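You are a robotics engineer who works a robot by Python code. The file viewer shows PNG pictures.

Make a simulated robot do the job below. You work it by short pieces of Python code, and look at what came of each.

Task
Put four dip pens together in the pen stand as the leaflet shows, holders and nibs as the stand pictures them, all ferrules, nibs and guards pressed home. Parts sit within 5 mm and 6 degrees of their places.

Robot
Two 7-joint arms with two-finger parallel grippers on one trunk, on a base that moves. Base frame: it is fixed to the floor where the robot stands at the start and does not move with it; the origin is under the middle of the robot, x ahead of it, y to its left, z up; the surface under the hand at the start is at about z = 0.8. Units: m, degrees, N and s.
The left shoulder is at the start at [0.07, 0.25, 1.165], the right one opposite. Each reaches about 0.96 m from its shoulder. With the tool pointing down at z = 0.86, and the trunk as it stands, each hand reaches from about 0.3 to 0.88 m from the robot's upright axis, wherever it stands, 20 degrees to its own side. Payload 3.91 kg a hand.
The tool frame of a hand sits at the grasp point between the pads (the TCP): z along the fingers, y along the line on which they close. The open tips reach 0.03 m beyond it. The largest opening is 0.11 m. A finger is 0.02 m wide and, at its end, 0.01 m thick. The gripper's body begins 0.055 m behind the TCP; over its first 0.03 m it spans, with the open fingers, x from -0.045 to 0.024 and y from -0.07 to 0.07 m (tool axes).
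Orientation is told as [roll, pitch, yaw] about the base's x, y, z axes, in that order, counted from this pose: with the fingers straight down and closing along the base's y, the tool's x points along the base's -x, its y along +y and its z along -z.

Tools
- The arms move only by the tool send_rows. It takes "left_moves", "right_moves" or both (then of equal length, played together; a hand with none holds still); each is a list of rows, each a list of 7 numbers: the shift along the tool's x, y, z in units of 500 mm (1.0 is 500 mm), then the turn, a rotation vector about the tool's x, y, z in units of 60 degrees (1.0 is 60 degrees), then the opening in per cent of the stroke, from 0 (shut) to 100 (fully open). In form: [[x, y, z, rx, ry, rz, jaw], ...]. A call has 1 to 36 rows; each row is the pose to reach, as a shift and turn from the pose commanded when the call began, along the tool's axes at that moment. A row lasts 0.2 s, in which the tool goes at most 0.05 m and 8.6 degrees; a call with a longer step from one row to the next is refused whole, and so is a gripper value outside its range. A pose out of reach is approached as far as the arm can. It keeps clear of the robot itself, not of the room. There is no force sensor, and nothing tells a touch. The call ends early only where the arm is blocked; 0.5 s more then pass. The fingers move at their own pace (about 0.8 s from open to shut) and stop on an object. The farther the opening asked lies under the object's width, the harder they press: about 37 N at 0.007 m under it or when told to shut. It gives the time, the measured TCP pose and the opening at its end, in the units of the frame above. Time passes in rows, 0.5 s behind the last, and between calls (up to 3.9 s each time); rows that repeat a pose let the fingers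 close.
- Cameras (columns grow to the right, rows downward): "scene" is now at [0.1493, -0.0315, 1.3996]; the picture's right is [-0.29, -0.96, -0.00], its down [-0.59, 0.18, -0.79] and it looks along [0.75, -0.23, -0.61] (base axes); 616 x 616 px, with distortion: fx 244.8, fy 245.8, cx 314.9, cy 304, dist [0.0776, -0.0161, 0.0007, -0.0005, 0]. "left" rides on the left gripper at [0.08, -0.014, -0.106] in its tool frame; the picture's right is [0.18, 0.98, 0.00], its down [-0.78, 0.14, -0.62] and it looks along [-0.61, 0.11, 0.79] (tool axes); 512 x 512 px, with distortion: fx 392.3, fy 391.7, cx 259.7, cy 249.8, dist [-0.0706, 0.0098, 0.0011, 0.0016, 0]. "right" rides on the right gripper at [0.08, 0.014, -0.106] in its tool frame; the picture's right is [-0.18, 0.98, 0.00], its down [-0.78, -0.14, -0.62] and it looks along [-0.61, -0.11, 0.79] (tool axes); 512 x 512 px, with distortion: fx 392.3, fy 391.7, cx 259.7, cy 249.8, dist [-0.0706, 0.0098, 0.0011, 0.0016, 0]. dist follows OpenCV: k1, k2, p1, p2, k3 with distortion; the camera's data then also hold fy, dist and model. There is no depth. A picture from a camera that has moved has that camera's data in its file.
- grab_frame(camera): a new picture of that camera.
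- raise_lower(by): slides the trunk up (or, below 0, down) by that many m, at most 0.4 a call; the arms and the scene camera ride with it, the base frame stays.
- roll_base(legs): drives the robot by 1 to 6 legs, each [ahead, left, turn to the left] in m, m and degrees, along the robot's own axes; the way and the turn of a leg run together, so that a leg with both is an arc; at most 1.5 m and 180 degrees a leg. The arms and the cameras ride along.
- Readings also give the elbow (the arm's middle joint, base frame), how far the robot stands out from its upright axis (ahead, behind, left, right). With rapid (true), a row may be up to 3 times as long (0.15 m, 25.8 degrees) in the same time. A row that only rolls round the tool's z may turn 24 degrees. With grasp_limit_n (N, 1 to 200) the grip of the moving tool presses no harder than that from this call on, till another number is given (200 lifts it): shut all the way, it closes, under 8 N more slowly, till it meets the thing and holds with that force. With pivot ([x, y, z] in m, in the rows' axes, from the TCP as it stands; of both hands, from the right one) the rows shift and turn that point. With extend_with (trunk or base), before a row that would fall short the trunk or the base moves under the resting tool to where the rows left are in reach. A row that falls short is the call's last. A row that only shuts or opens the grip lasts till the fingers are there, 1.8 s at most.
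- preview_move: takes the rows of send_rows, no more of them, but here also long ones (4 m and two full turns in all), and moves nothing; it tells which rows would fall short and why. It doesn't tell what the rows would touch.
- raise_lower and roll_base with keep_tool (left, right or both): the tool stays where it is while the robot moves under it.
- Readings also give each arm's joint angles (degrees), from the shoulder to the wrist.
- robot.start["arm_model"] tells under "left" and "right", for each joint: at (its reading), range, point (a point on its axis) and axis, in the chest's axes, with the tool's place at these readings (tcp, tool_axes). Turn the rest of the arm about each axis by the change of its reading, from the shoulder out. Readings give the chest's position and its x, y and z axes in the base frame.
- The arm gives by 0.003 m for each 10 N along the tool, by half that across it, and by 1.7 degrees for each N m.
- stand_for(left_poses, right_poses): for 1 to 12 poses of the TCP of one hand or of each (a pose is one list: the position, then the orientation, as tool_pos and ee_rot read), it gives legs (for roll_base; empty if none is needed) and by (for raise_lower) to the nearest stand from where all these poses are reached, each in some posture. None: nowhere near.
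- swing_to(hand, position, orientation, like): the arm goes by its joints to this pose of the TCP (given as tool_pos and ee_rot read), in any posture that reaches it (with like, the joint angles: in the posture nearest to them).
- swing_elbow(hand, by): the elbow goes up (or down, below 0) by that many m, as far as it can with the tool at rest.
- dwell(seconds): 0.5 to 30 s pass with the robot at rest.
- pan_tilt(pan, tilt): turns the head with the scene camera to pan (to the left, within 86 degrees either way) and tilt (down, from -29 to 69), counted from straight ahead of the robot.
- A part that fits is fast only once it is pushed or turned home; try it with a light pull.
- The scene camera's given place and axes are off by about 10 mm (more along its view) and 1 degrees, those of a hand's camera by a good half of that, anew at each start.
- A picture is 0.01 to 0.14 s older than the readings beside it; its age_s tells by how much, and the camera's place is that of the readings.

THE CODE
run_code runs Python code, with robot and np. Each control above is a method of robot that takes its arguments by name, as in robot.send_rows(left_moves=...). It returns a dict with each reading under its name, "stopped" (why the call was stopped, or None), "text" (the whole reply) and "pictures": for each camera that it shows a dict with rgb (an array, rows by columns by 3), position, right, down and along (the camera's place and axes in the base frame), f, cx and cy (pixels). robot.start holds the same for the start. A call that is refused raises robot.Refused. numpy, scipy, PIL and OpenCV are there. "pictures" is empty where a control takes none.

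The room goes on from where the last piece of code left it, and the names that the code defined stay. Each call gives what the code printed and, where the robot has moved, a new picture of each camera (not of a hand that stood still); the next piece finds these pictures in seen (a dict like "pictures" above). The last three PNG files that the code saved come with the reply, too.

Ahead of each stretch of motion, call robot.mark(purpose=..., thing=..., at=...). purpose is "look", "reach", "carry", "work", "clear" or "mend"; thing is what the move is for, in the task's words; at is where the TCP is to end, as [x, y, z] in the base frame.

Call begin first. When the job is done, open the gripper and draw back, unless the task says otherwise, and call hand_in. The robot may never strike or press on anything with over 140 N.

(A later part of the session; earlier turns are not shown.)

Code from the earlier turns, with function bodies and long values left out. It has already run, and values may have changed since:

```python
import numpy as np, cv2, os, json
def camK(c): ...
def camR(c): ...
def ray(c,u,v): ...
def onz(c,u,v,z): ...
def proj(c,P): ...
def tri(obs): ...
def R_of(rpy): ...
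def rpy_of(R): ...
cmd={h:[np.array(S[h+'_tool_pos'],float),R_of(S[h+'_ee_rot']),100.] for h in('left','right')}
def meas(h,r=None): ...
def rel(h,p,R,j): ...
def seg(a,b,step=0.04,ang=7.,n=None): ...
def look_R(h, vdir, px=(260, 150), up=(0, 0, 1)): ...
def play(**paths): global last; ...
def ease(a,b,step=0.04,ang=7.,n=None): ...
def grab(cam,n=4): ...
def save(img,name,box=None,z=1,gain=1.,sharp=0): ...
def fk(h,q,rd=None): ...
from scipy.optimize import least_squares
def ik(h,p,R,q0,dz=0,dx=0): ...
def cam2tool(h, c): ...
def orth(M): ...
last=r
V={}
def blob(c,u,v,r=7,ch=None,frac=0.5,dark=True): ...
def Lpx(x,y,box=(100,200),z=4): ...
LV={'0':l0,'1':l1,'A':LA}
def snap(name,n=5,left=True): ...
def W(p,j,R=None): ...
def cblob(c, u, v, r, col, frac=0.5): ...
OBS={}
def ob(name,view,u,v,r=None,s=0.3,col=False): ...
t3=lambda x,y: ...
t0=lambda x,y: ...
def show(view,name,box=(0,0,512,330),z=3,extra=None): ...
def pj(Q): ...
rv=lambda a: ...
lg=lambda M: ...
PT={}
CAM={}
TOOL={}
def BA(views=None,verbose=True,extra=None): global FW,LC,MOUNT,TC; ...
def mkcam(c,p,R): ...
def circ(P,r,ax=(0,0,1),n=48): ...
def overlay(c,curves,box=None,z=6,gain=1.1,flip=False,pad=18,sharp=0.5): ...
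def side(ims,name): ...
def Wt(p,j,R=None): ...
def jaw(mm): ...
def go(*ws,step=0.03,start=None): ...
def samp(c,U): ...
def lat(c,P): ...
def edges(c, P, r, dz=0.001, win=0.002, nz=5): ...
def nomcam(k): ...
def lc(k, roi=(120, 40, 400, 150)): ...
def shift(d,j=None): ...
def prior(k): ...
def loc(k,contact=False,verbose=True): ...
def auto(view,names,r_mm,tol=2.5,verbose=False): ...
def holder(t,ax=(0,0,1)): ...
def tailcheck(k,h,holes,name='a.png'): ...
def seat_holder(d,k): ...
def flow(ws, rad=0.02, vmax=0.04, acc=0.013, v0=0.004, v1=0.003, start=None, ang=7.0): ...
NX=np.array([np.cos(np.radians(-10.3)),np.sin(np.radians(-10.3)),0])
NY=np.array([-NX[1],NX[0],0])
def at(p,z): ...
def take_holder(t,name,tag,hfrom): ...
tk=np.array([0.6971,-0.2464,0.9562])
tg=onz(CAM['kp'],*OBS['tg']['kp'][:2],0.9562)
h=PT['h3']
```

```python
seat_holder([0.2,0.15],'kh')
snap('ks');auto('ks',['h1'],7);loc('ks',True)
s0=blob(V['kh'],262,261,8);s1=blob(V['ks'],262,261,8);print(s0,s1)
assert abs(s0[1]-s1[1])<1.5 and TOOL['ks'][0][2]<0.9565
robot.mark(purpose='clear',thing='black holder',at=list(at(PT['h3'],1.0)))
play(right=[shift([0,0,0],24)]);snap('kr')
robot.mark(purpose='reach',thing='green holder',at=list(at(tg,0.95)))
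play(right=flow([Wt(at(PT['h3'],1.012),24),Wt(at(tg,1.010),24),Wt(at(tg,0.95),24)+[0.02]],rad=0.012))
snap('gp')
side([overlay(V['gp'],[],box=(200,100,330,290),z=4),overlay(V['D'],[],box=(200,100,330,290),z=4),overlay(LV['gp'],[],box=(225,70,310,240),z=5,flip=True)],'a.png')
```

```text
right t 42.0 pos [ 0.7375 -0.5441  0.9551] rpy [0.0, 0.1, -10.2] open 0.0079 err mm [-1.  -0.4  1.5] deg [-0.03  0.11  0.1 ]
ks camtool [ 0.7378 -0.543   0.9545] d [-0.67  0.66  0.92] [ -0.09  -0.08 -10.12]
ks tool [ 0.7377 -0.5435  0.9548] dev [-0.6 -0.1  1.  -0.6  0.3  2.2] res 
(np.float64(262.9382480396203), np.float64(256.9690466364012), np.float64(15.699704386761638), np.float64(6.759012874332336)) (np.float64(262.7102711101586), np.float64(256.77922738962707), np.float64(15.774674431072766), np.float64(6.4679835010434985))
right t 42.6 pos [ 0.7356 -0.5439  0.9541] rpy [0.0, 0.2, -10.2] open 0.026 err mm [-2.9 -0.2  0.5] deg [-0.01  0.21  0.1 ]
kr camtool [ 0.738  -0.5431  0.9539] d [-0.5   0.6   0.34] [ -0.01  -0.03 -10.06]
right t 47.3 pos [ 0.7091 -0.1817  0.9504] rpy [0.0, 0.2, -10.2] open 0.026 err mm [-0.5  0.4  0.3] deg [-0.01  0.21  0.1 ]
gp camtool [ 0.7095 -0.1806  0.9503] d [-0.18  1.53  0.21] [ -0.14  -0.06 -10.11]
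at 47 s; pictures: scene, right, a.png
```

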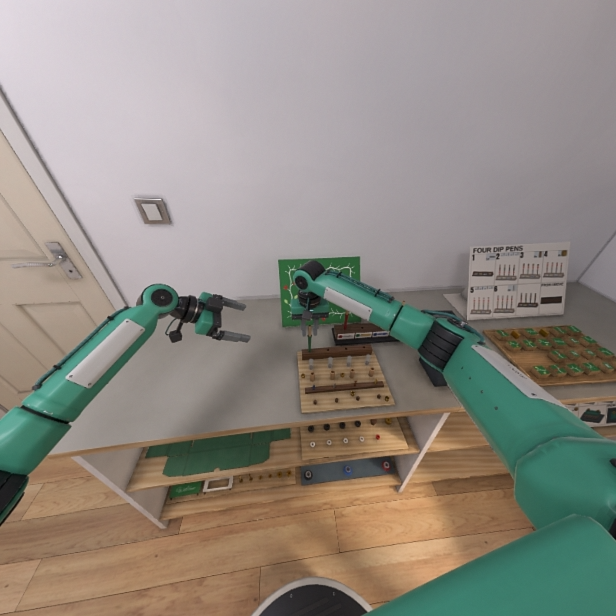

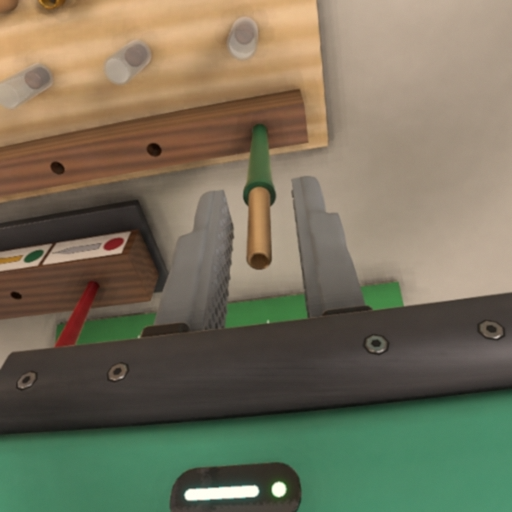

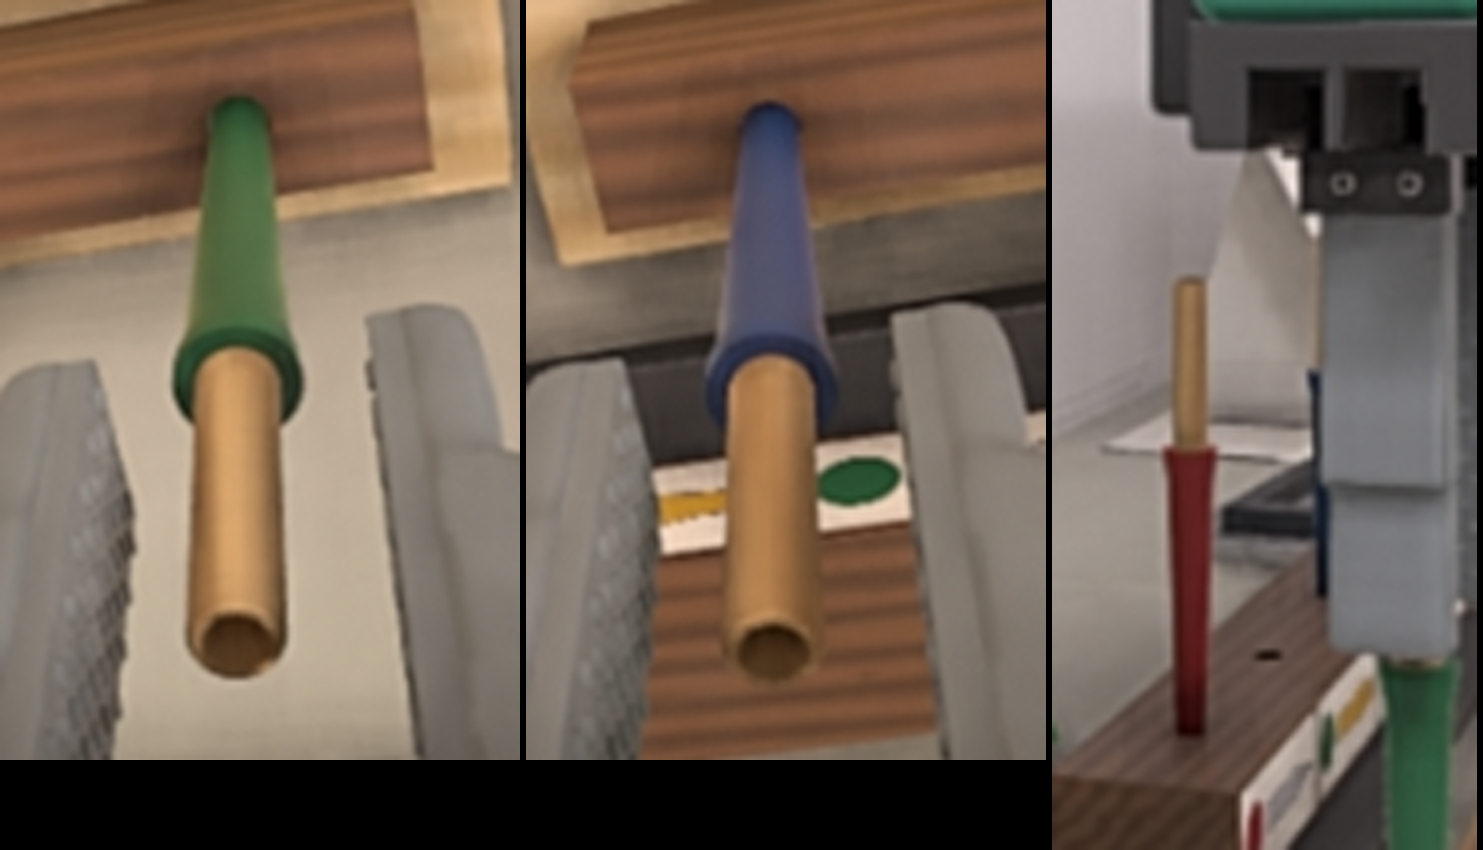

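```python
PT['rr']=onz(CAM['kp'],*OBS['rr']['kp'][:2],0.8355)
auto('gp',['h1','dg','dr','rr'],7);loc('gp');ob('rk','gp',153.5,150,11);PT['rk']=onz(CAM['gp'],*OBS['rk']['gp'][:2],0.8355)
tg=tg-NY*0.0007
play(right=[Wt(at(tg,0.95),24),Wt(at(tg,0.95),0)]);assert 0.006<last['right_opening']<0.0095
h=PT['h1']
robot.mark(purpose='carry',thing='green holder',at=list(at(h,0.954)))
play(right=flow([Wt(at(tg,0.984),0)+[0.012],Wt(at(tg,1.004),0),Wt(at(PT['h0']-0.042*NX,1.004),0),Wt(at(h,1.002),0),Wt(at(h,0.989),0)+[0.007]],rad=0.02))
snap('gh');d=tailcheck('gh',h,[])
```

```text
gp tool [ 0.7095 -0.1816  0.9501] dev [-0.   0.2  0.1 -0.4  0.2  0.6] res {'h1': [0.3, 0.1], 'dg': [-0.3, 0.1], 'dr': [-1.0, -0.0], 'rr': [0.6, -0.1]}
right t 48.0 pos [ 0.7093 -0.1828  0.9514] rpy [0.0, 0.2, -10.2] open 0.0081 err mm [-0.2  0.   1.3] deg [-0.01  0.21  0.1 ]
right t 51.5 pos [ 0.7617 -0.4107  0.9897] rpy [0.0, 0.2, -10.0] open 0.008 err mm [-1.2 -1.1  0.8] deg [-0.01  0.21  0.3 ]
gh camtool [ 0.7628 -0.4104  0.9881] d [-0.12 -0.86 -0.87] [ -0.1    0.04 -10.06]
gh tool [ 0.7626 -0.4098  0.9889] dev [-0.2 -0.5 -0.1 -0.1  0.7  1.4] res 
0.852 R -0.55 4.1 L -0.78 3.95
0.858 R -0.58 3.85 L -0.64 4.01
0.864 R -0.48 4.13 L -0.53 3.7
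0.87 R -0.62 4.33 L -0.52 3.77
0.88 R -0.57 3.95 L -0.65 4.56
tail offset mm [-0.5982 -0.3932] tool-h [ -0.1752  -0.5447 146.0213]
at 51 s; pictures: scene, right, a.png
```

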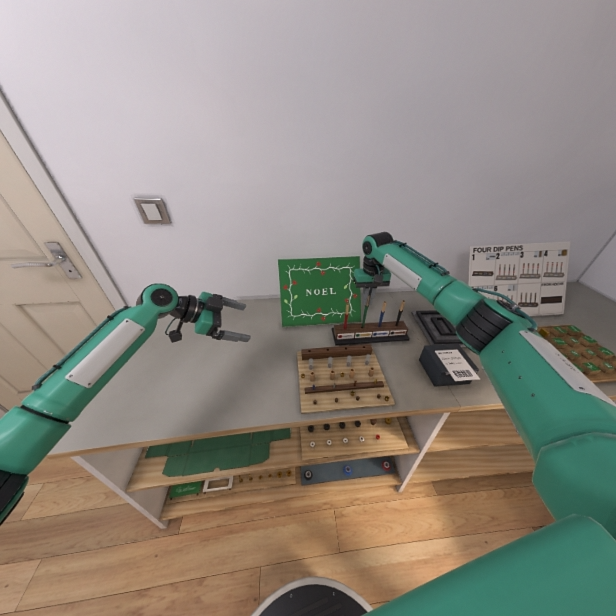

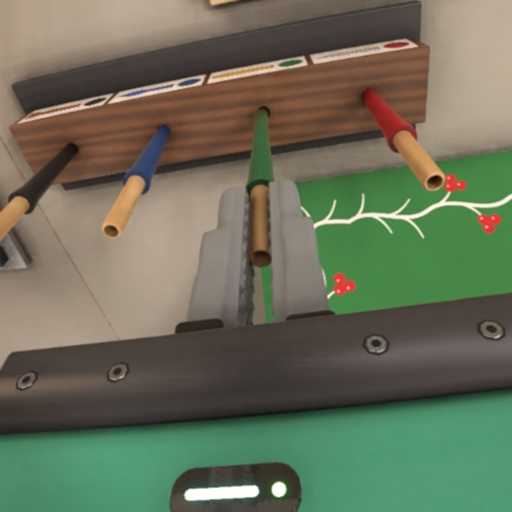

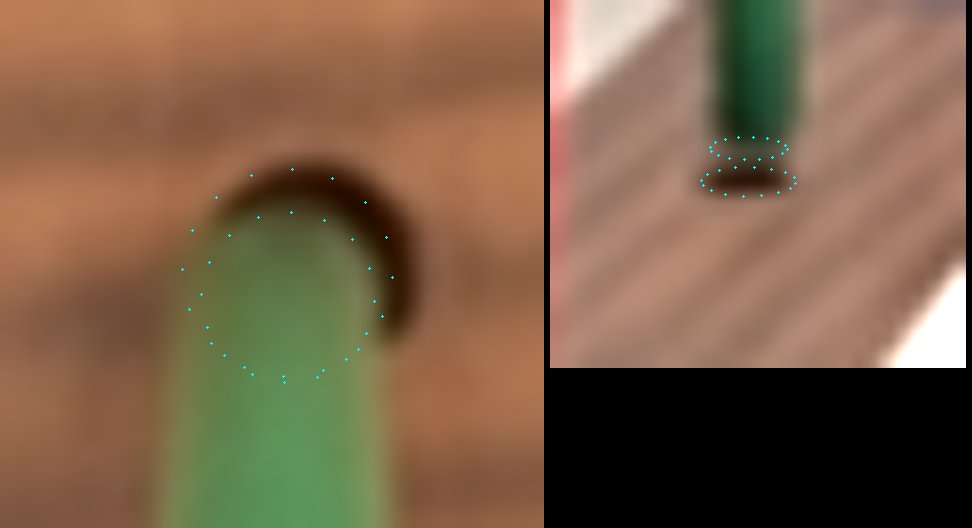

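```python
def dots(view,names=('dr','dg','db','dk'),verbose=False):
    # the label dots, found in a rectified view of the stand's front face
    c=CAM.get(view) or loc(view,verbose=False)
    for n in names:
        P=PT[n];a=np.arange(-0.011,0.011,0.0002);b=np.arange(-0.0095,0.0095,0.0002)
        Q=P+a[None,:,None]*NY+b[:,None,None]*np.array([0,0,1.])
        U=proj(c,Q.reshape(-1,3))
        if U.min()<2 or U.max()>509: continue
        I=samp(c,U).reshape(len(b),len(a),3);g=I.min(2) if n!='dk' else I.mean(2)
        lo=np.percentile(g,8);hi=np.percentile(g,85);m=(g<(lo+hi)/2).astype(np.uint8)
        k,lab=cv2.connectedComponents(m);l=lab[len(b)//2,len(a)//2]
        if l==0: continue
        m=lab==l
        if m[0].any() or m[-1].any() or m[:,0].any() or m[:,-1].any():
            if verbose: print(n,'touches')
            continue
        u=proj(c,Q[m].mean(0))[0];OBS[n][view]=(u[0],u[1],0.3)
        if verbose: print(view,n,(u-proj(c,P)[0]).round(2),'dia',round(2*np.sqrt(m.sum()*0.04/np.pi),1))
def corner(c,u,v,w=4):
    g=cv2.GaussianBlur(c['rgb'].mean(2).astype(np.float32),(0,0),0.6)
    return cv2.cornerSubPix(g,np.array([[[u,v]]],np.float32),(w,w),(-1,-1),(3,50,0.01))[0,0]
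for k in ['gh','kh','rh','rs','G','H','F']: dots(k,verbose=True)
loc('gh');d=tailcheck('gh',h,[])
```

```text
dr touches
gh dg [1.72 0.01] dia 14.9
gh db [ 1.65 -0.29] dia 14.0
gh dk [ 1.58 -0.71] dia 14.5
kh db [ 0.46 -0.23] dia 14.2
dk touches
dr touches
rh dg [0.33 0.2 ] dia 14.6
rh db [ 0.64 -0.31] dia 13.9
dr touches
rs dg [0.34 0.21] dia 15.0
rs db [0.61 0.19] dia 14.2
G dg [0.1  0.09] dia 15.0
G db [0.04 0.05] dia 14.2
G dk [-0.05 -0.13] dia 14.7
H dg [0.16 0.1 ] dia 15.1
H db [0.13 0.05] dia 14.6
H dk [ 0.03 -0.09] dia 14.8
F dg [0.08 0.13] dia 14.6
F db [ 0.35 -0.09] dia 14.1
F dk [ 0.22 -0.17] dia 14.4
gh tool [ 0.7624 -0.4107  0.9891] dev [-0.4 -1.4  0.1 -1.   1.   2.4] res {'dk': [-0.1, 0.3], 'db': [-0.1, -0.0], 'dg': [-0.1, -0.2]}
gh tool [ 0.7624 -0.4107  0.9891] dev [-0.4 -1.4  0.1 -1.   1.   2.4] res {'dk': [-0.1, 0.3], 'db': [-0.1, -0.0], 'dg': [-0.1, -0.2]}
0.852 R -1.56 4.1 L -0.78 3.95
0.858 R -1.59 3.85 L -0.64 4.01
0.864 R -1.5 4.09 L -0.53 3.7
0.87 R -1.62 4.33 L -0.52 3.77
0.88 R -1.56 3.94 L -0.65 4.56
tail offset mm [-0.4697 -1.488 ] tool-h [ -0.3927  -1.4159 146.1647]
at 51 s; pictures: a.png
```

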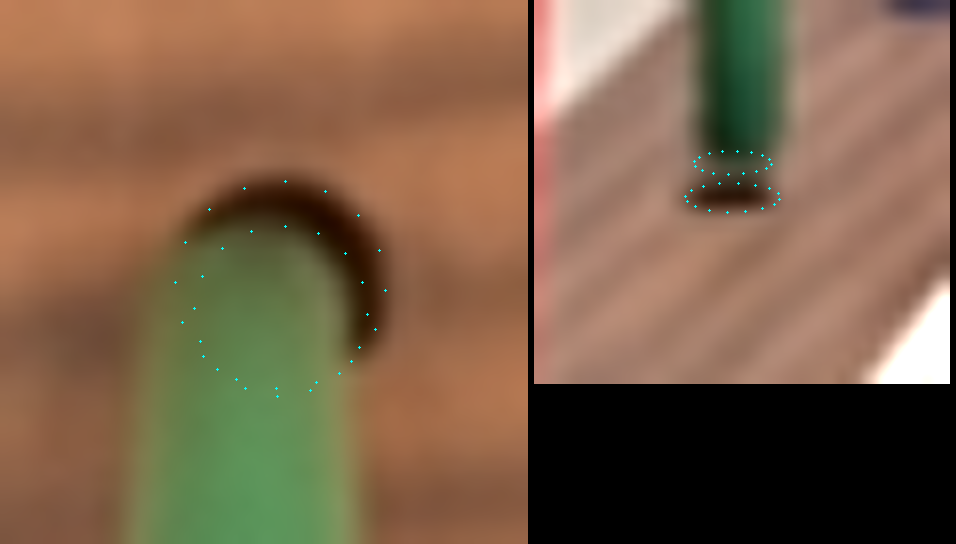

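```python
play(right=[shift([0.5,1.35,-1.5])])
snap('gh2');dots('gh2');loc('gh2');dots('gh2');d=tailcheck('gh2',h,[])
```

```text
right t 52.0 pos [ 0.7639 -0.4101  0.9881] rpy [0.0, 0.1, -10.0] open 0.008 err mm [ 0.5 -1.9  0.7] deg [-0.03  0.11  0.3 ]
gh2 camtool [ 0.7642 -0.4091  0.9882] d [ 0.72 -0.85  0.74] [ -0.05   0.1  -10.03]
gh2 tool [ 0.7633 -0.4087  0.9877] dev [ 0.  -0.8  0.2 -0.1  0.9  1.8] res {'dk': [0.1, 0.1], 'db': [-0.2, -0.2]}
gh2 tool [ 0.7633 -0.4088  0.9877] dev [ 0.  -0.9  0.2 -0.1  0.9  1.8] res {'dk': [0.1, 0.1], 'db': [-0.2, -0.2]}
0.852 R 0.71 4.1 L 0.02 3.77
0.858 R 0.63 3.95 L 0.23 3.95
0.864 R 0.67 4.13 L 0.09 3.74
0.87 R 0.6 4.33 L 0.07 3.73
0.88 R 0.63 3.95 L -0.27 4.44
tail offset mm [-0.0087  0.6747] tool-h [  0.5145   0.4988 144.7899]
at 52 s; pictures: scene, a.png
```

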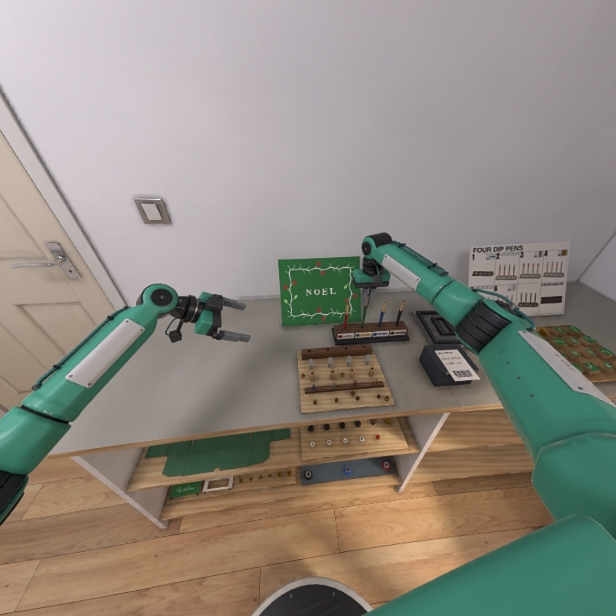

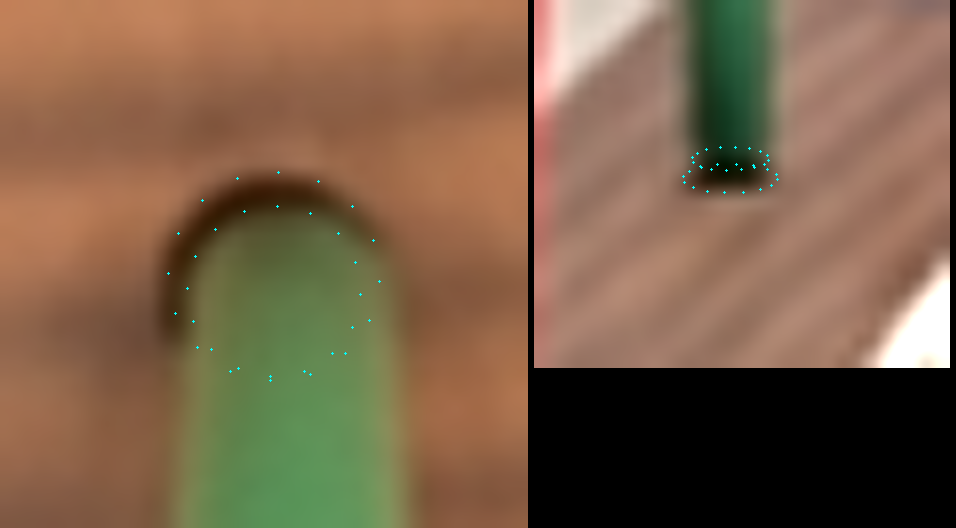

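```python
snap('gh3');dots('gh3');loc('gh3');dots('gh3');d=tailcheck('gh3',h,[])
```

```text
gh3 camtool [ 0.7642 -0.4091  0.9882] d [ 0.72 -0.85  0.74] [ -0.05   0.1  -10.03]
gh3 tool [ 0.7633 -0.4087  0.9877] dev [ 0.  -0.8  0.2 -0.1  0.9  1.8] res {'dk': [0.1, 0.1], 'db': [-0.2, -0.2]}
gh3 tool [ 0.7633 -0.4088  0.9877] dev [ 0.  -0.9  0.2 -0.1  0.9  1.8] res {'dk': [0.1, 0.1], 'db': [-0.2, -0.2]}
0.852 R 0.68 4.1 L 0.02 3.76
0.858 R 0.54 4.0 L 0.22 3.95
0.864 R 0.63 4.17 L 0.1 3.75
0.87 R 0.6 4.31 L 0.07 3.7
0.88 R 0.63 3.94 L -0.19 4.48
tail offset mm [-0.0087  0.6747] tool-h [  0.5139   0.4976 144.795 ]
at 52 s; pictures: a.png
```

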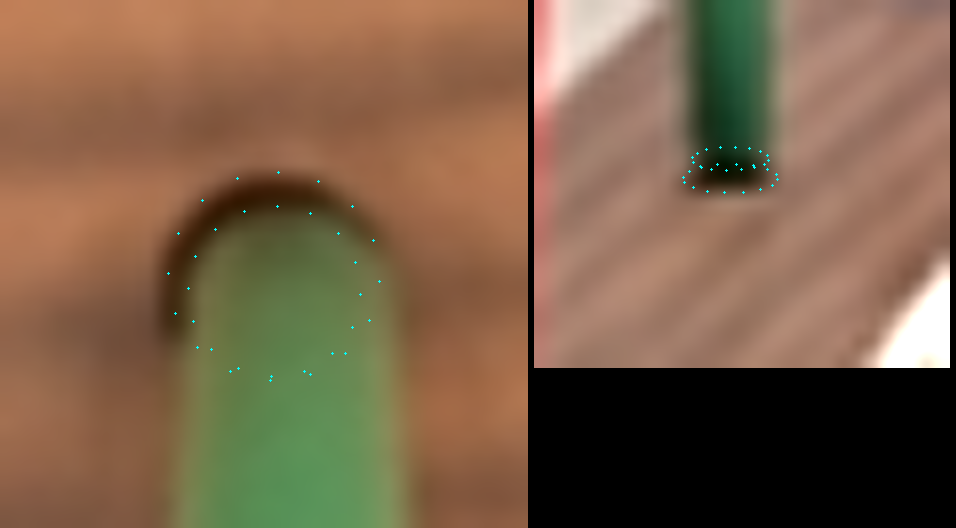

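```python
seat_holder([0.0,0.75],'gh3')
snap('gs');dots('gs');loc('gs',True)
s0=blob(V['gh3'],262,261,8);s1=blob(V['gs'],262,261,8);print(s0,s1)
assert abs(s0[1]-s1[1])<1.5 and TOOL['gs'][0][2]<0.9565
robot.mark(purpose='clear',thing='green holder',at=list(at(PT['h1'],1.0)))
play(right=[shift([0,0,0],24)]);snap('gr');dots('gr');loc('gr')
print([ (n,onz(CAM[k],*OBS[n][k][:2],0.84)) for n,k in(('c3','A'),('c3','B'),('c2','A'))])
```

```text
right t 53.9 pos [ 0.7627 -0.4085  0.9542] rpy [-0.1, 0.1, -10.0] open 0.008 err mm [-0.7  0.5  0.5] deg [-0.12  0.12  0.3 ]
gs camtool [ 0.7639 -0.4094  0.9535] d [ 0.42 -0.45 -0.19] [ -0.17   0.07 -10.04]
gs tool [ 0.7632 -0.4088  0.9541] dev [-0.1 -0.1  0.3 -1.9  1.9  4.4] res {'dk': [-0.1, 0.1], 'db': [-0.0, -0.0], 'dg': [0.1, -0.0]}
(np.float64(262.18624354794895), np.float64(253.97661980440097), np.float64(13.763482186147252), np.float64(5.584259683036588)) (np.float64(262.6838268032057), np.float64(254.32093165627782), np.float64(15.48445122780123), np.float64(6.6722346578279375))
right t 54.6 pos [ 0.7642 -0.4094  0.9548] rpy [0.0, 0.3, -9.9] open 0.026 err mm [ 0.8 -0.4  1.1] deg [0.01 0.3  0.4 ]
gr camtool [ 0.7639 -0.41    0.9544] d [ 0.42 -0.99  0.65] [ -0.13   0.11 -10.13]
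gr tool [ 0.7636 -0.4094  0.954 ] dev [ 0.3 -0.7  0.2 -0.4  1.1  2.9] res {'dk': [0.2, 0.2], 'db': [-0.1, 0.0], 'dg': [-0.1, -0.3]}
[('c3', array([ 0.5795, -0.3575,  0.84  ])), ('c3', array([ 0.5795, -0.3574,  0.84  ])), ('c2', array([ 0.5911, -0.2934,  0.84  ]))]
at 55 s; pictures: scene, right
```

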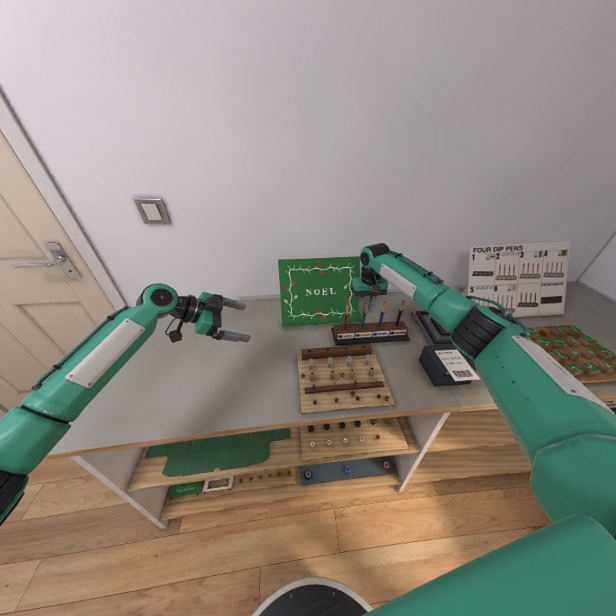

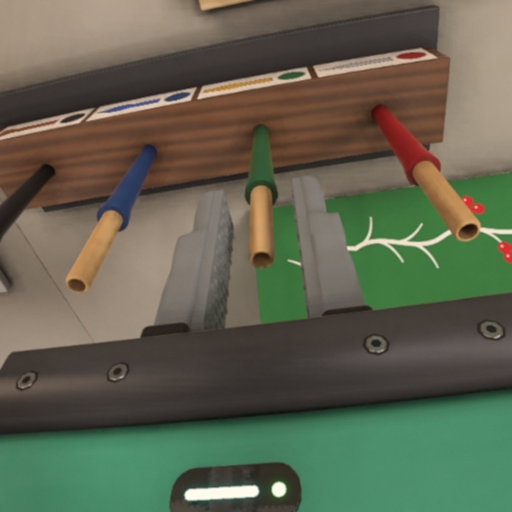

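```python
ck=[np.array([0.5795,-0.3574,0.84])+NY*0.065*(3-i) for i in range(4)]
robot.mark(purpose='reach',thing='cork grip',at=list(at(ck[3],0.855)))
play(right=flow([Wt(at(PT['h1'],1.012),26),Wt(at(PT['h1']-0.05*NX,1.012),27),Wt(at(ck[3],0.93),27),Wt(at(ck[3],0.895),27)+[0.02]],rad=0.025))
snap('c3a');loc('c3a')
save(V['c3a']['rgb'],'a.png',(0,0,512,330),3,sharp=0.7)
save(LV['c3a']['rgb'][::-1,::-1],'b.png',(180,300,492,512),5,sharp=0.7)
```

```text
right t 57.6 pos [ 0.579  -0.3592  0.8957] rpy [0.0, -0.1, -10.1] open 0.03 err mm [-0.7 -1.6  0.8] deg [-0.06 -0.09  0.2 ]
c3a camtool [ 0.5793 -0.3581  0.8956] d [-0.34 -0.42  0.67] [ -0.16  -0.2  -10.1 ]
c3a tool [ 0.5794 -0.3579  0.8953] dev [-0.1 -0.5  0.3 -0.5 -0.7  1.1] res
at 58 s; pictures: scene, right, a.png, b.png
```

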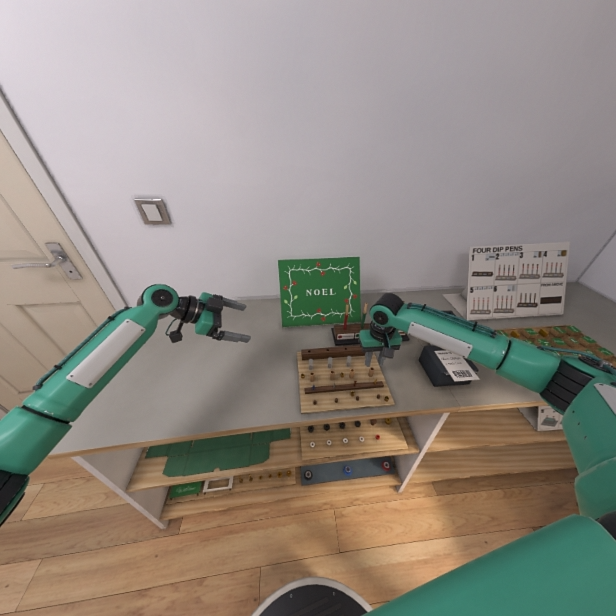

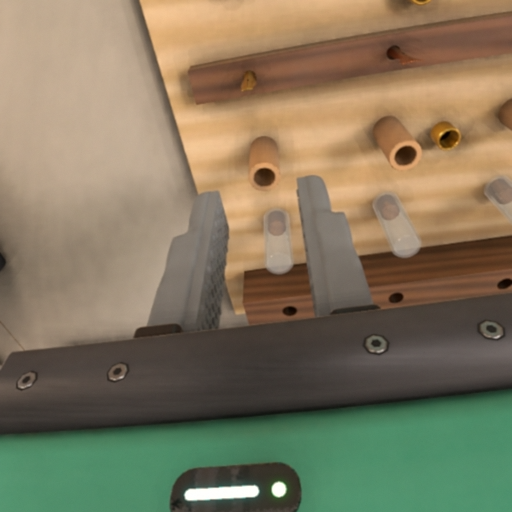

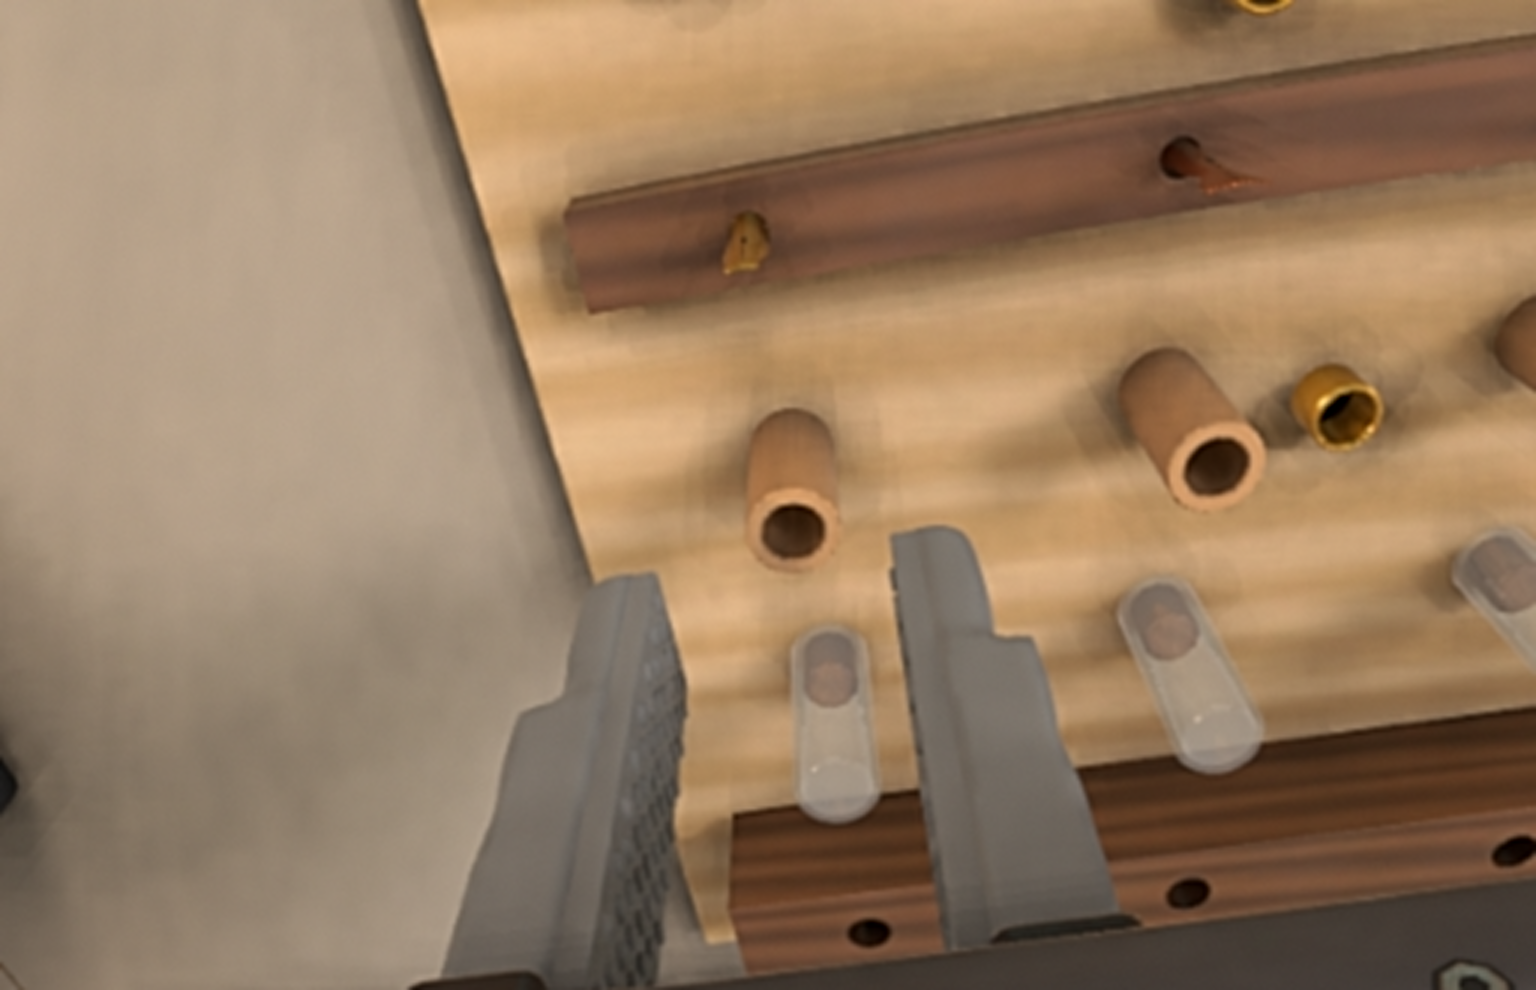

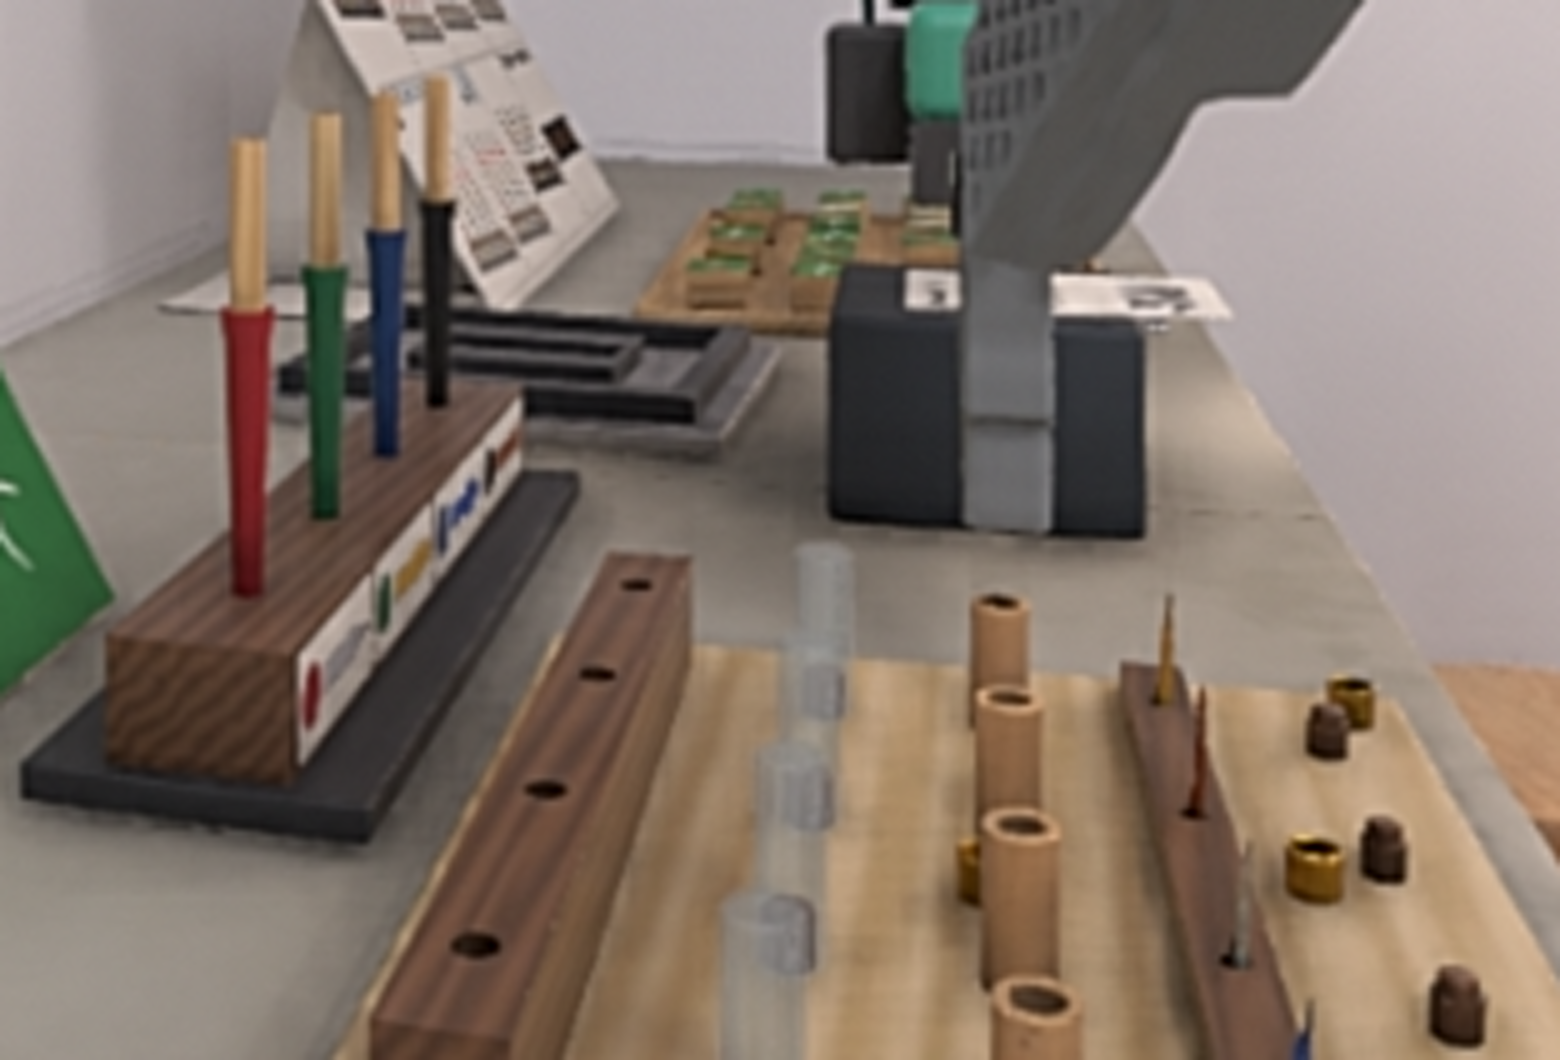

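```python
def obL(name,k,x,y,r,box,z):
    u,v=Lpx(x,y,box,z)
    if r: u,v=blob(LV[k],u,v,r)[:2]
    L=lc(k);OBS.setdefault(name,{})['LA']=(u-(L['cx']-LC['cx']),v-(L['cy']-LC['cy']),0.3)
for n,p,r in (('rb',(636,584),5),('rr',(597,673),6),('rk',(545,789),6),('rg',(476,944),7)): obL(n,'c3a',*p,r,(180,300),5)
for n,p,r in (('c3',(999,601),4),('c2',(1009,697),5),('c1',(1022,825),6),('c0',(1038,999),7)): obL(n,'c3a',*p,r,(180,300),5)
ob('rb','c3a',*t3(869,932),11);ob('rr','c3a',*t3(1188,893),11)
ob('c3','c3a',*t3(793,531),14);ob('c2','c3a',*t3(1217,466),15)
BV=['A','0','B','C','D','E','F','G','H','M','kp','gp','gh3','c3a']
BA(BV)
def tube(t,ro,ri,H,ax=(0,0,1)):
    t=np.array(t);ax=np.array(ax);return [circ(t,ro,ax,24),circ(t,ri,ax,16),circ(t-ax*H,ro,ax,24)]
cv_=tube(PT['c3'],0.00725,0.005,0.032)
side([overlay(CAM[k],cv_,z=8) for k in ('A','B','c3a')]+[overlay(lc('c3a'),cv_,z=8,flip=True)],'a.png')
```

```text
rms 0.6130167632889306 mount [ 3.76  0.18 -3.93  0.24  0.78 -1.64] sd [0.6  0.25 0.9  1.75 1.32 1.02] T [-0.21  0.11  0.04 -0.99  0.22  1.24] w,dop 0.009593804326878282 0.0009543194622761817
A vs cam [ 0.3  0.1  0.7  3.2 -0.1  2.2] vs rd [-0.3 -0.2  0.5] vs cmd [ 0.6  0.1 -0.3 -1.8  0.4 -2.9] px 0.28
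0 vs cam [-1.   0.5 -0.6 -0.2  0.4  0.5] vs rd [ 0.9 -0.8 -0.3] vs cmd  px 0.95
B vs cam [-0.1  0.4  0.4  0.7  1.6 -0.2] vs rd [-0.7 -0.4  0.7] vs cmd [ 0.5 -0.2 -0.3 -2.   0.2 -2.2] px 0.54
C vs cam [-0.3 -0.2  1.5  1.5  0.9  1.1] vs rd [ 0.4  0.1 -0.5] vs cmd [ 0.2  0.5 -0.4  0.1 -2.3 -1.1] px 0.66
D vs cam [-0.9 -0.1  0.5  1.6  1.6  1. ] vs rd [1.3 1.2 0.2] vs cmd [-0.5  0.2 -0.6 -0.6  0.1  1. ] px 0.52
E vs cam [-0.6 -0.9 -0.4  1.2  0.1  1.5] vs rd [ 0.3 -0.8  0.1] vs cmd [ 0.   0.3 -0.1 -0.2  1.1  1.3] px 0.15
F vs cam [ 0.4 -0.2  0.7  1.5 -0.3  1.3] vs rd [0.3 1.  0.1] vs cmd [-0.5  0.1  0.4 -0.6  0.6  1.5] px 0.2
G vs cam [ 1.  -0.3  0.1  0.4  0.1  1.5] vs rd [ 0.5 -0.4 -1.4] vs cmd [-0.6 -0.   0.5 -1.   0.3  1.1] px 0.11
H vs cam [-0.8 -0.1  0.3  0.2  0.3  0.7] vs rd [ 0.  -0.8 -1.6] vs cmd [-0.1  0.3  0.3 -0.5  1.1  1.2] px 0.08
M vs cam [-0.3  0.8  0.3 -0.2  0.7 -0.5] vs rd [0.9 0.9 0.9] vs cmd [-1.  -0.1 -0.2 -0.5 -0.4  3. ] px 0.21
kp vs cam [ 0.6 -0.9  0.6  2.4  0.8 -2.2] vs rd [ 0.5  0.7 -1.3] vs cmd [-0.4  0.6  0.1 -1.5  0.2  3.3] px 0.28
gp vs cam [-0.3 -1.1 -0.2  1.9  1.3 -1.2] vs rd [ 0.1 -0.  -0.3] vs cmd [-0.5  0.4  0.  -1.5  0.9  2.1] px 0.13
gh3 vs cam [-0.9  0.3 -0.5  0.3 -0.4 -1.5] vs rd [-0.7  1.3 -0.4] vs cmd [-0.2 -0.6  0.3 -0.9  1.5  3.2] px 0.13
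c3a vs cam [-0.3 -0.5 -0.2  2.1  1.5 -0.8] vs rd [ 0.   0.7 -0.3] vs cmd [-0.6 -0.9  0.5 -2.  -1.3  2.6] px 0.14
h0 [ 0.7748 -0.3425  0.8431] [0.6 0.3 1. ]
h1 [ 0.7627 -0.4094  0.8431] [0.6 0.3 1. ]
h2 [ 0.7506 -0.4763  0.8431] [0.6 0.3 1. ]
h3 [ 0.7386 -0.5432  0.8431] [0.6 0.4 1. ]
dk [ 0.7188 -0.5174  0.8269] [0.6 0.4 1. ]
db [ 0.7308 -0.4505  0.8271] [0.6 0.3 1. ]
dg [ 0.7428 -0.3836  0.8272] [0.6 0.3 1. ]
dr [ 0.7548 -0.3168  0.8274] [0.7 0.4 1. ]
tb [ 0.6738 -0.3747  0.9566] [0.7 0.3 1.2]
tr [ 0.6852 -0.3105  0.9567] [0.6 0.3 1. ]
c3 [ 0.5799 -0.3575  0.8398] [0.6 0.3 1.1]
c2 [ 0.5915 -0.2934  0.8397] [0.6 0.4 1.1]
bBR [ 0.6941 -0.421   0.808 ] [1.  0.5 1.9]
sFR [ 0.6886 -0.5769  0.8087] [1.3 1.3 2.3]
sBR [ 0.7555 -0.5848  0.8416] [1.3 1.1 1.7]
nR [ 0.8347 -0.4431  0.803 ] [5.6 1.9 6.7]
rb [ 0.6738 -0.3745  0.8366] [0.6 0.4 1. ]
rr [ 0.6855 -0.3105  0.8367] [0.6 0.3 1. ]
rk [ 0.6971 -0.2465  0.8368] [0.6 0.5 1.1]
fing [[0.3, -0.2], [0.1, 0.1], [-0.0, -0.1], [0.4, -0.6], [0.3, -0.2], [0.0, -1.0], [-0.9, 1.2], [-1.0, -0.4], [0.2, 1.8], [0.1, 0.1], [0.2, 0.0]]
at 58 s; pictures: a.png
```

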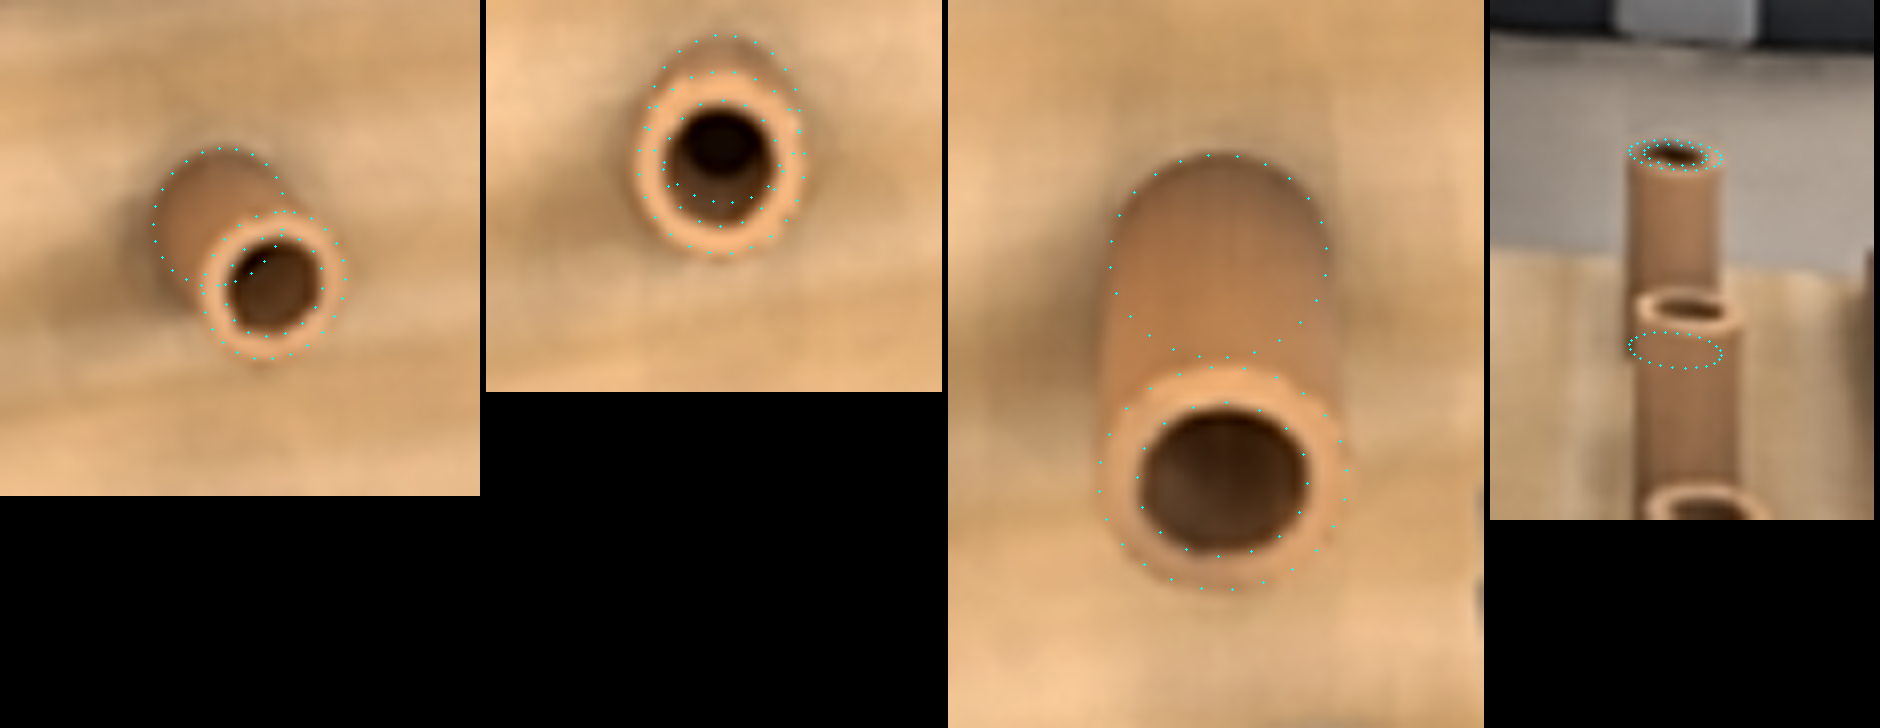

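```python
def ringfit(c,P,r,sign=1,win=0.0009,arc=None,freer=True,it=3,ax=(0,0,1),ch=None):
    # centre of a level circle of known height; sign +1: lighter outside, -1: darker outside, 0: any colour edge
    P=np.array(P,float);th=np.linspace(0,2*np.pi,48,endpoint=False)
    if arc is not None: th=np.radians(np.linspace(arc[0],arc[1],30))
    d=P-c['position'];d[2]=0;d/=np.linalg.norm(d);e=np.cross([0,0,1],d)   # angle 0: away from the camera
    U=np.outer(np.cos(th),d)+np.outer(np.sin(th),e);s=np.arange(-win,win+1e-9,0.00004)
    for _ in range(it):
        Q=P+U[:,None,:]*(r+s)[None,:,None];I=samp(c,proj(c,Q.reshape(-1,3))).reshape(len(th),len(s),3)
        if sign==0: g=np.linalg.norm(np.gradient(I,axis=1),axis=2)
        else: g=sign*np.gradient(I.mean(2) if ch is None else I@np.array(ch,float),axis=1)
        mx=g.max(1);w=np.clip(g-0.7*mx[:,None],0,None);off=(w*s).sum(1)/(w.sum(1)+1e-9)
        wt=np.clip(mx/np.percentile(mx,70),0,1)
        A=np.c_[U[:,:2],np.ones(len(th))] if freer else U[:,:2]
        sol=least_squares(lambda x:wt*(A@x-off*1e3),np.zeros(A.shape[1]),loss='soft_l1',f_scale=0.1)
        P[:2]+=sol.x[:2]*1e-3
        if freer: r+=sol.x[2]*1e-3
    return P,r,np.sqrt(np.mean(sol.fun**2))
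for k in ('A','B','c3a'): print(k,ringfit(CAM[k],PT['c3'],0.0049))
ZT=0.9612
HT=[at(PT['h%d'%i],ZT) for i in range(4)]
for k in ('kh','gh3','gr','rr','K'): dots(k);loc(k,verbose=False)
for k,i,px in (('kh',2,(430,182)),('gh3',2,(112,231)),('gr',2,(77,285)),('K',2,(261,265)),('gh3',0,(435,183)),('gr',0,(467,232)),('rr',0,(262,262)),('gr',1,(262,260))):
    p=onz(CAM[k],*px,ZT);p,r_,e=ringfit(CAM[k],p,0.003,win=0.001);print(k,i,((p-HT[i])*1e3).round(2),round(r_*1e3,2),round(e,2))
```

```text
A (array([ 0.58  , -0.3575,  0.8398]), np.float64(0.004710912696428273), np.float64(0.08502974302143697))
B (array([ 0.5801, -0.3578,  0.8398]), np.float64(0.004776551672281277), np.float64(0.06651580426697741))
c3a (array([ 0.5801, -0.3574,  0.8398]), np.float64(0.0048845084615001646), np.float64(0.07616820384013732))
kh 2 [0.03 0.03 0.  ] 2.97 0.03
gh3 2 [-1.55  4.2   0.  ] 3.49 0.27
gr 2 [-0.11 -0.01  0.  ] 3.09 0.03
K 2 [0.84 0.26 0.  ] 3.65 0.31
gh3 0 [0.11 0.31 0.  ] 2.99 0.03
gr 0 [-0.11  0.3   0.  ] 3.06 0.04
rr 0 [-0.23  0.15  0.  ] 3.31 0.26
gr 1 [-0.2   0.24  0.  ] 3.19 0.13
at 58 s; pictures: none, as the robot has not moved
```

```python
t=PT['c3'].copy();ZG=0.854
robot.mark(purpose='reach',thing='cork grip',at=list(at(t,ZG)))
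play(right=flow([Wt(at(t,ZG),24)],vmax=0.02))
snap('c3p')
play(right=[shift([0,0,0],0)]);snap('c3g')
for k in('c3p','c3g'): auto(k,['rb','rr','rk','c2'],8);loc(k)
for k in('c3p','c3g'):
    p,r_,e=ringfit(CAM[k],t,0.0049,win=0.0015);print(k,p,r_,e,'in tool',TOOL[k][1].T@(p-TOOL[k][0])*1e3)
side([overlay(CAM[k],tube(t,0.0073,0.0049,0.032),z=8) for k in ('c3p','c3g')],'a.png')
```

```text
right t 58.8 pos [ 0.5788 -0.3583  0.8553] rpy [0.0, 0.0, -10.2] open 0.0268 err mm [-1.4 -1.   1.3] deg [-0.06  0.01  0.17]
c3p camtool [ 0.581  -0.3581  0.8536] d [ 0.88 -0.81 -0.35] [ -0.03  -0.16 -10.39]
right t 59.3 pos [ 0.5787 -0.3568  0.8554] rpy [0.1, 0.1, -10.2] open 0.0139 err mm [-1.5  0.5  1.4] deg [0.06 0.09 0.17]
c3g camtool [ 0.5794 -0.3575  0.8542] d [-0.76 -0.18  0.21] [  0.04  -0.   -10.35]
skip rb [279.4 368.4  31.4   3.1] 292.6 366.1
skip rr [405.5 321.3  29.5  13.4] 415.4 352.2
c3p tool [ 0.5802 -0.3577  0.8543] dev [ 0.3 -0.3  0.3 -0.1 -0.4 -0.1] res {'c2': [0.0, 0.1]}
skip rb [275.9 368.7  22.2   3.5] 292.1 366.5
skip rr [405.  321.   30.2  12.7] 414.6 352.6
c3g tool [ 0.5793 -0.3579  0.854 ] dev [-0.5 -0.4 -0.   0.3  0.2  0.2] res {'c2': [-0.1, -0.0]}
c3p [ 0.5802 -0.3576  0.8398] 0.004953335815640604 0.05201137432874414 in tool [ 0.0119  0.1213 14.4954]
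c3g [ 0.5816 -0.3585  0.8398] 0.006160283278668993 0.23575545032976578 in tool [-2.3581 -0.1873 14.1478]
at 59 s; pictures: scene, right, a.png
```

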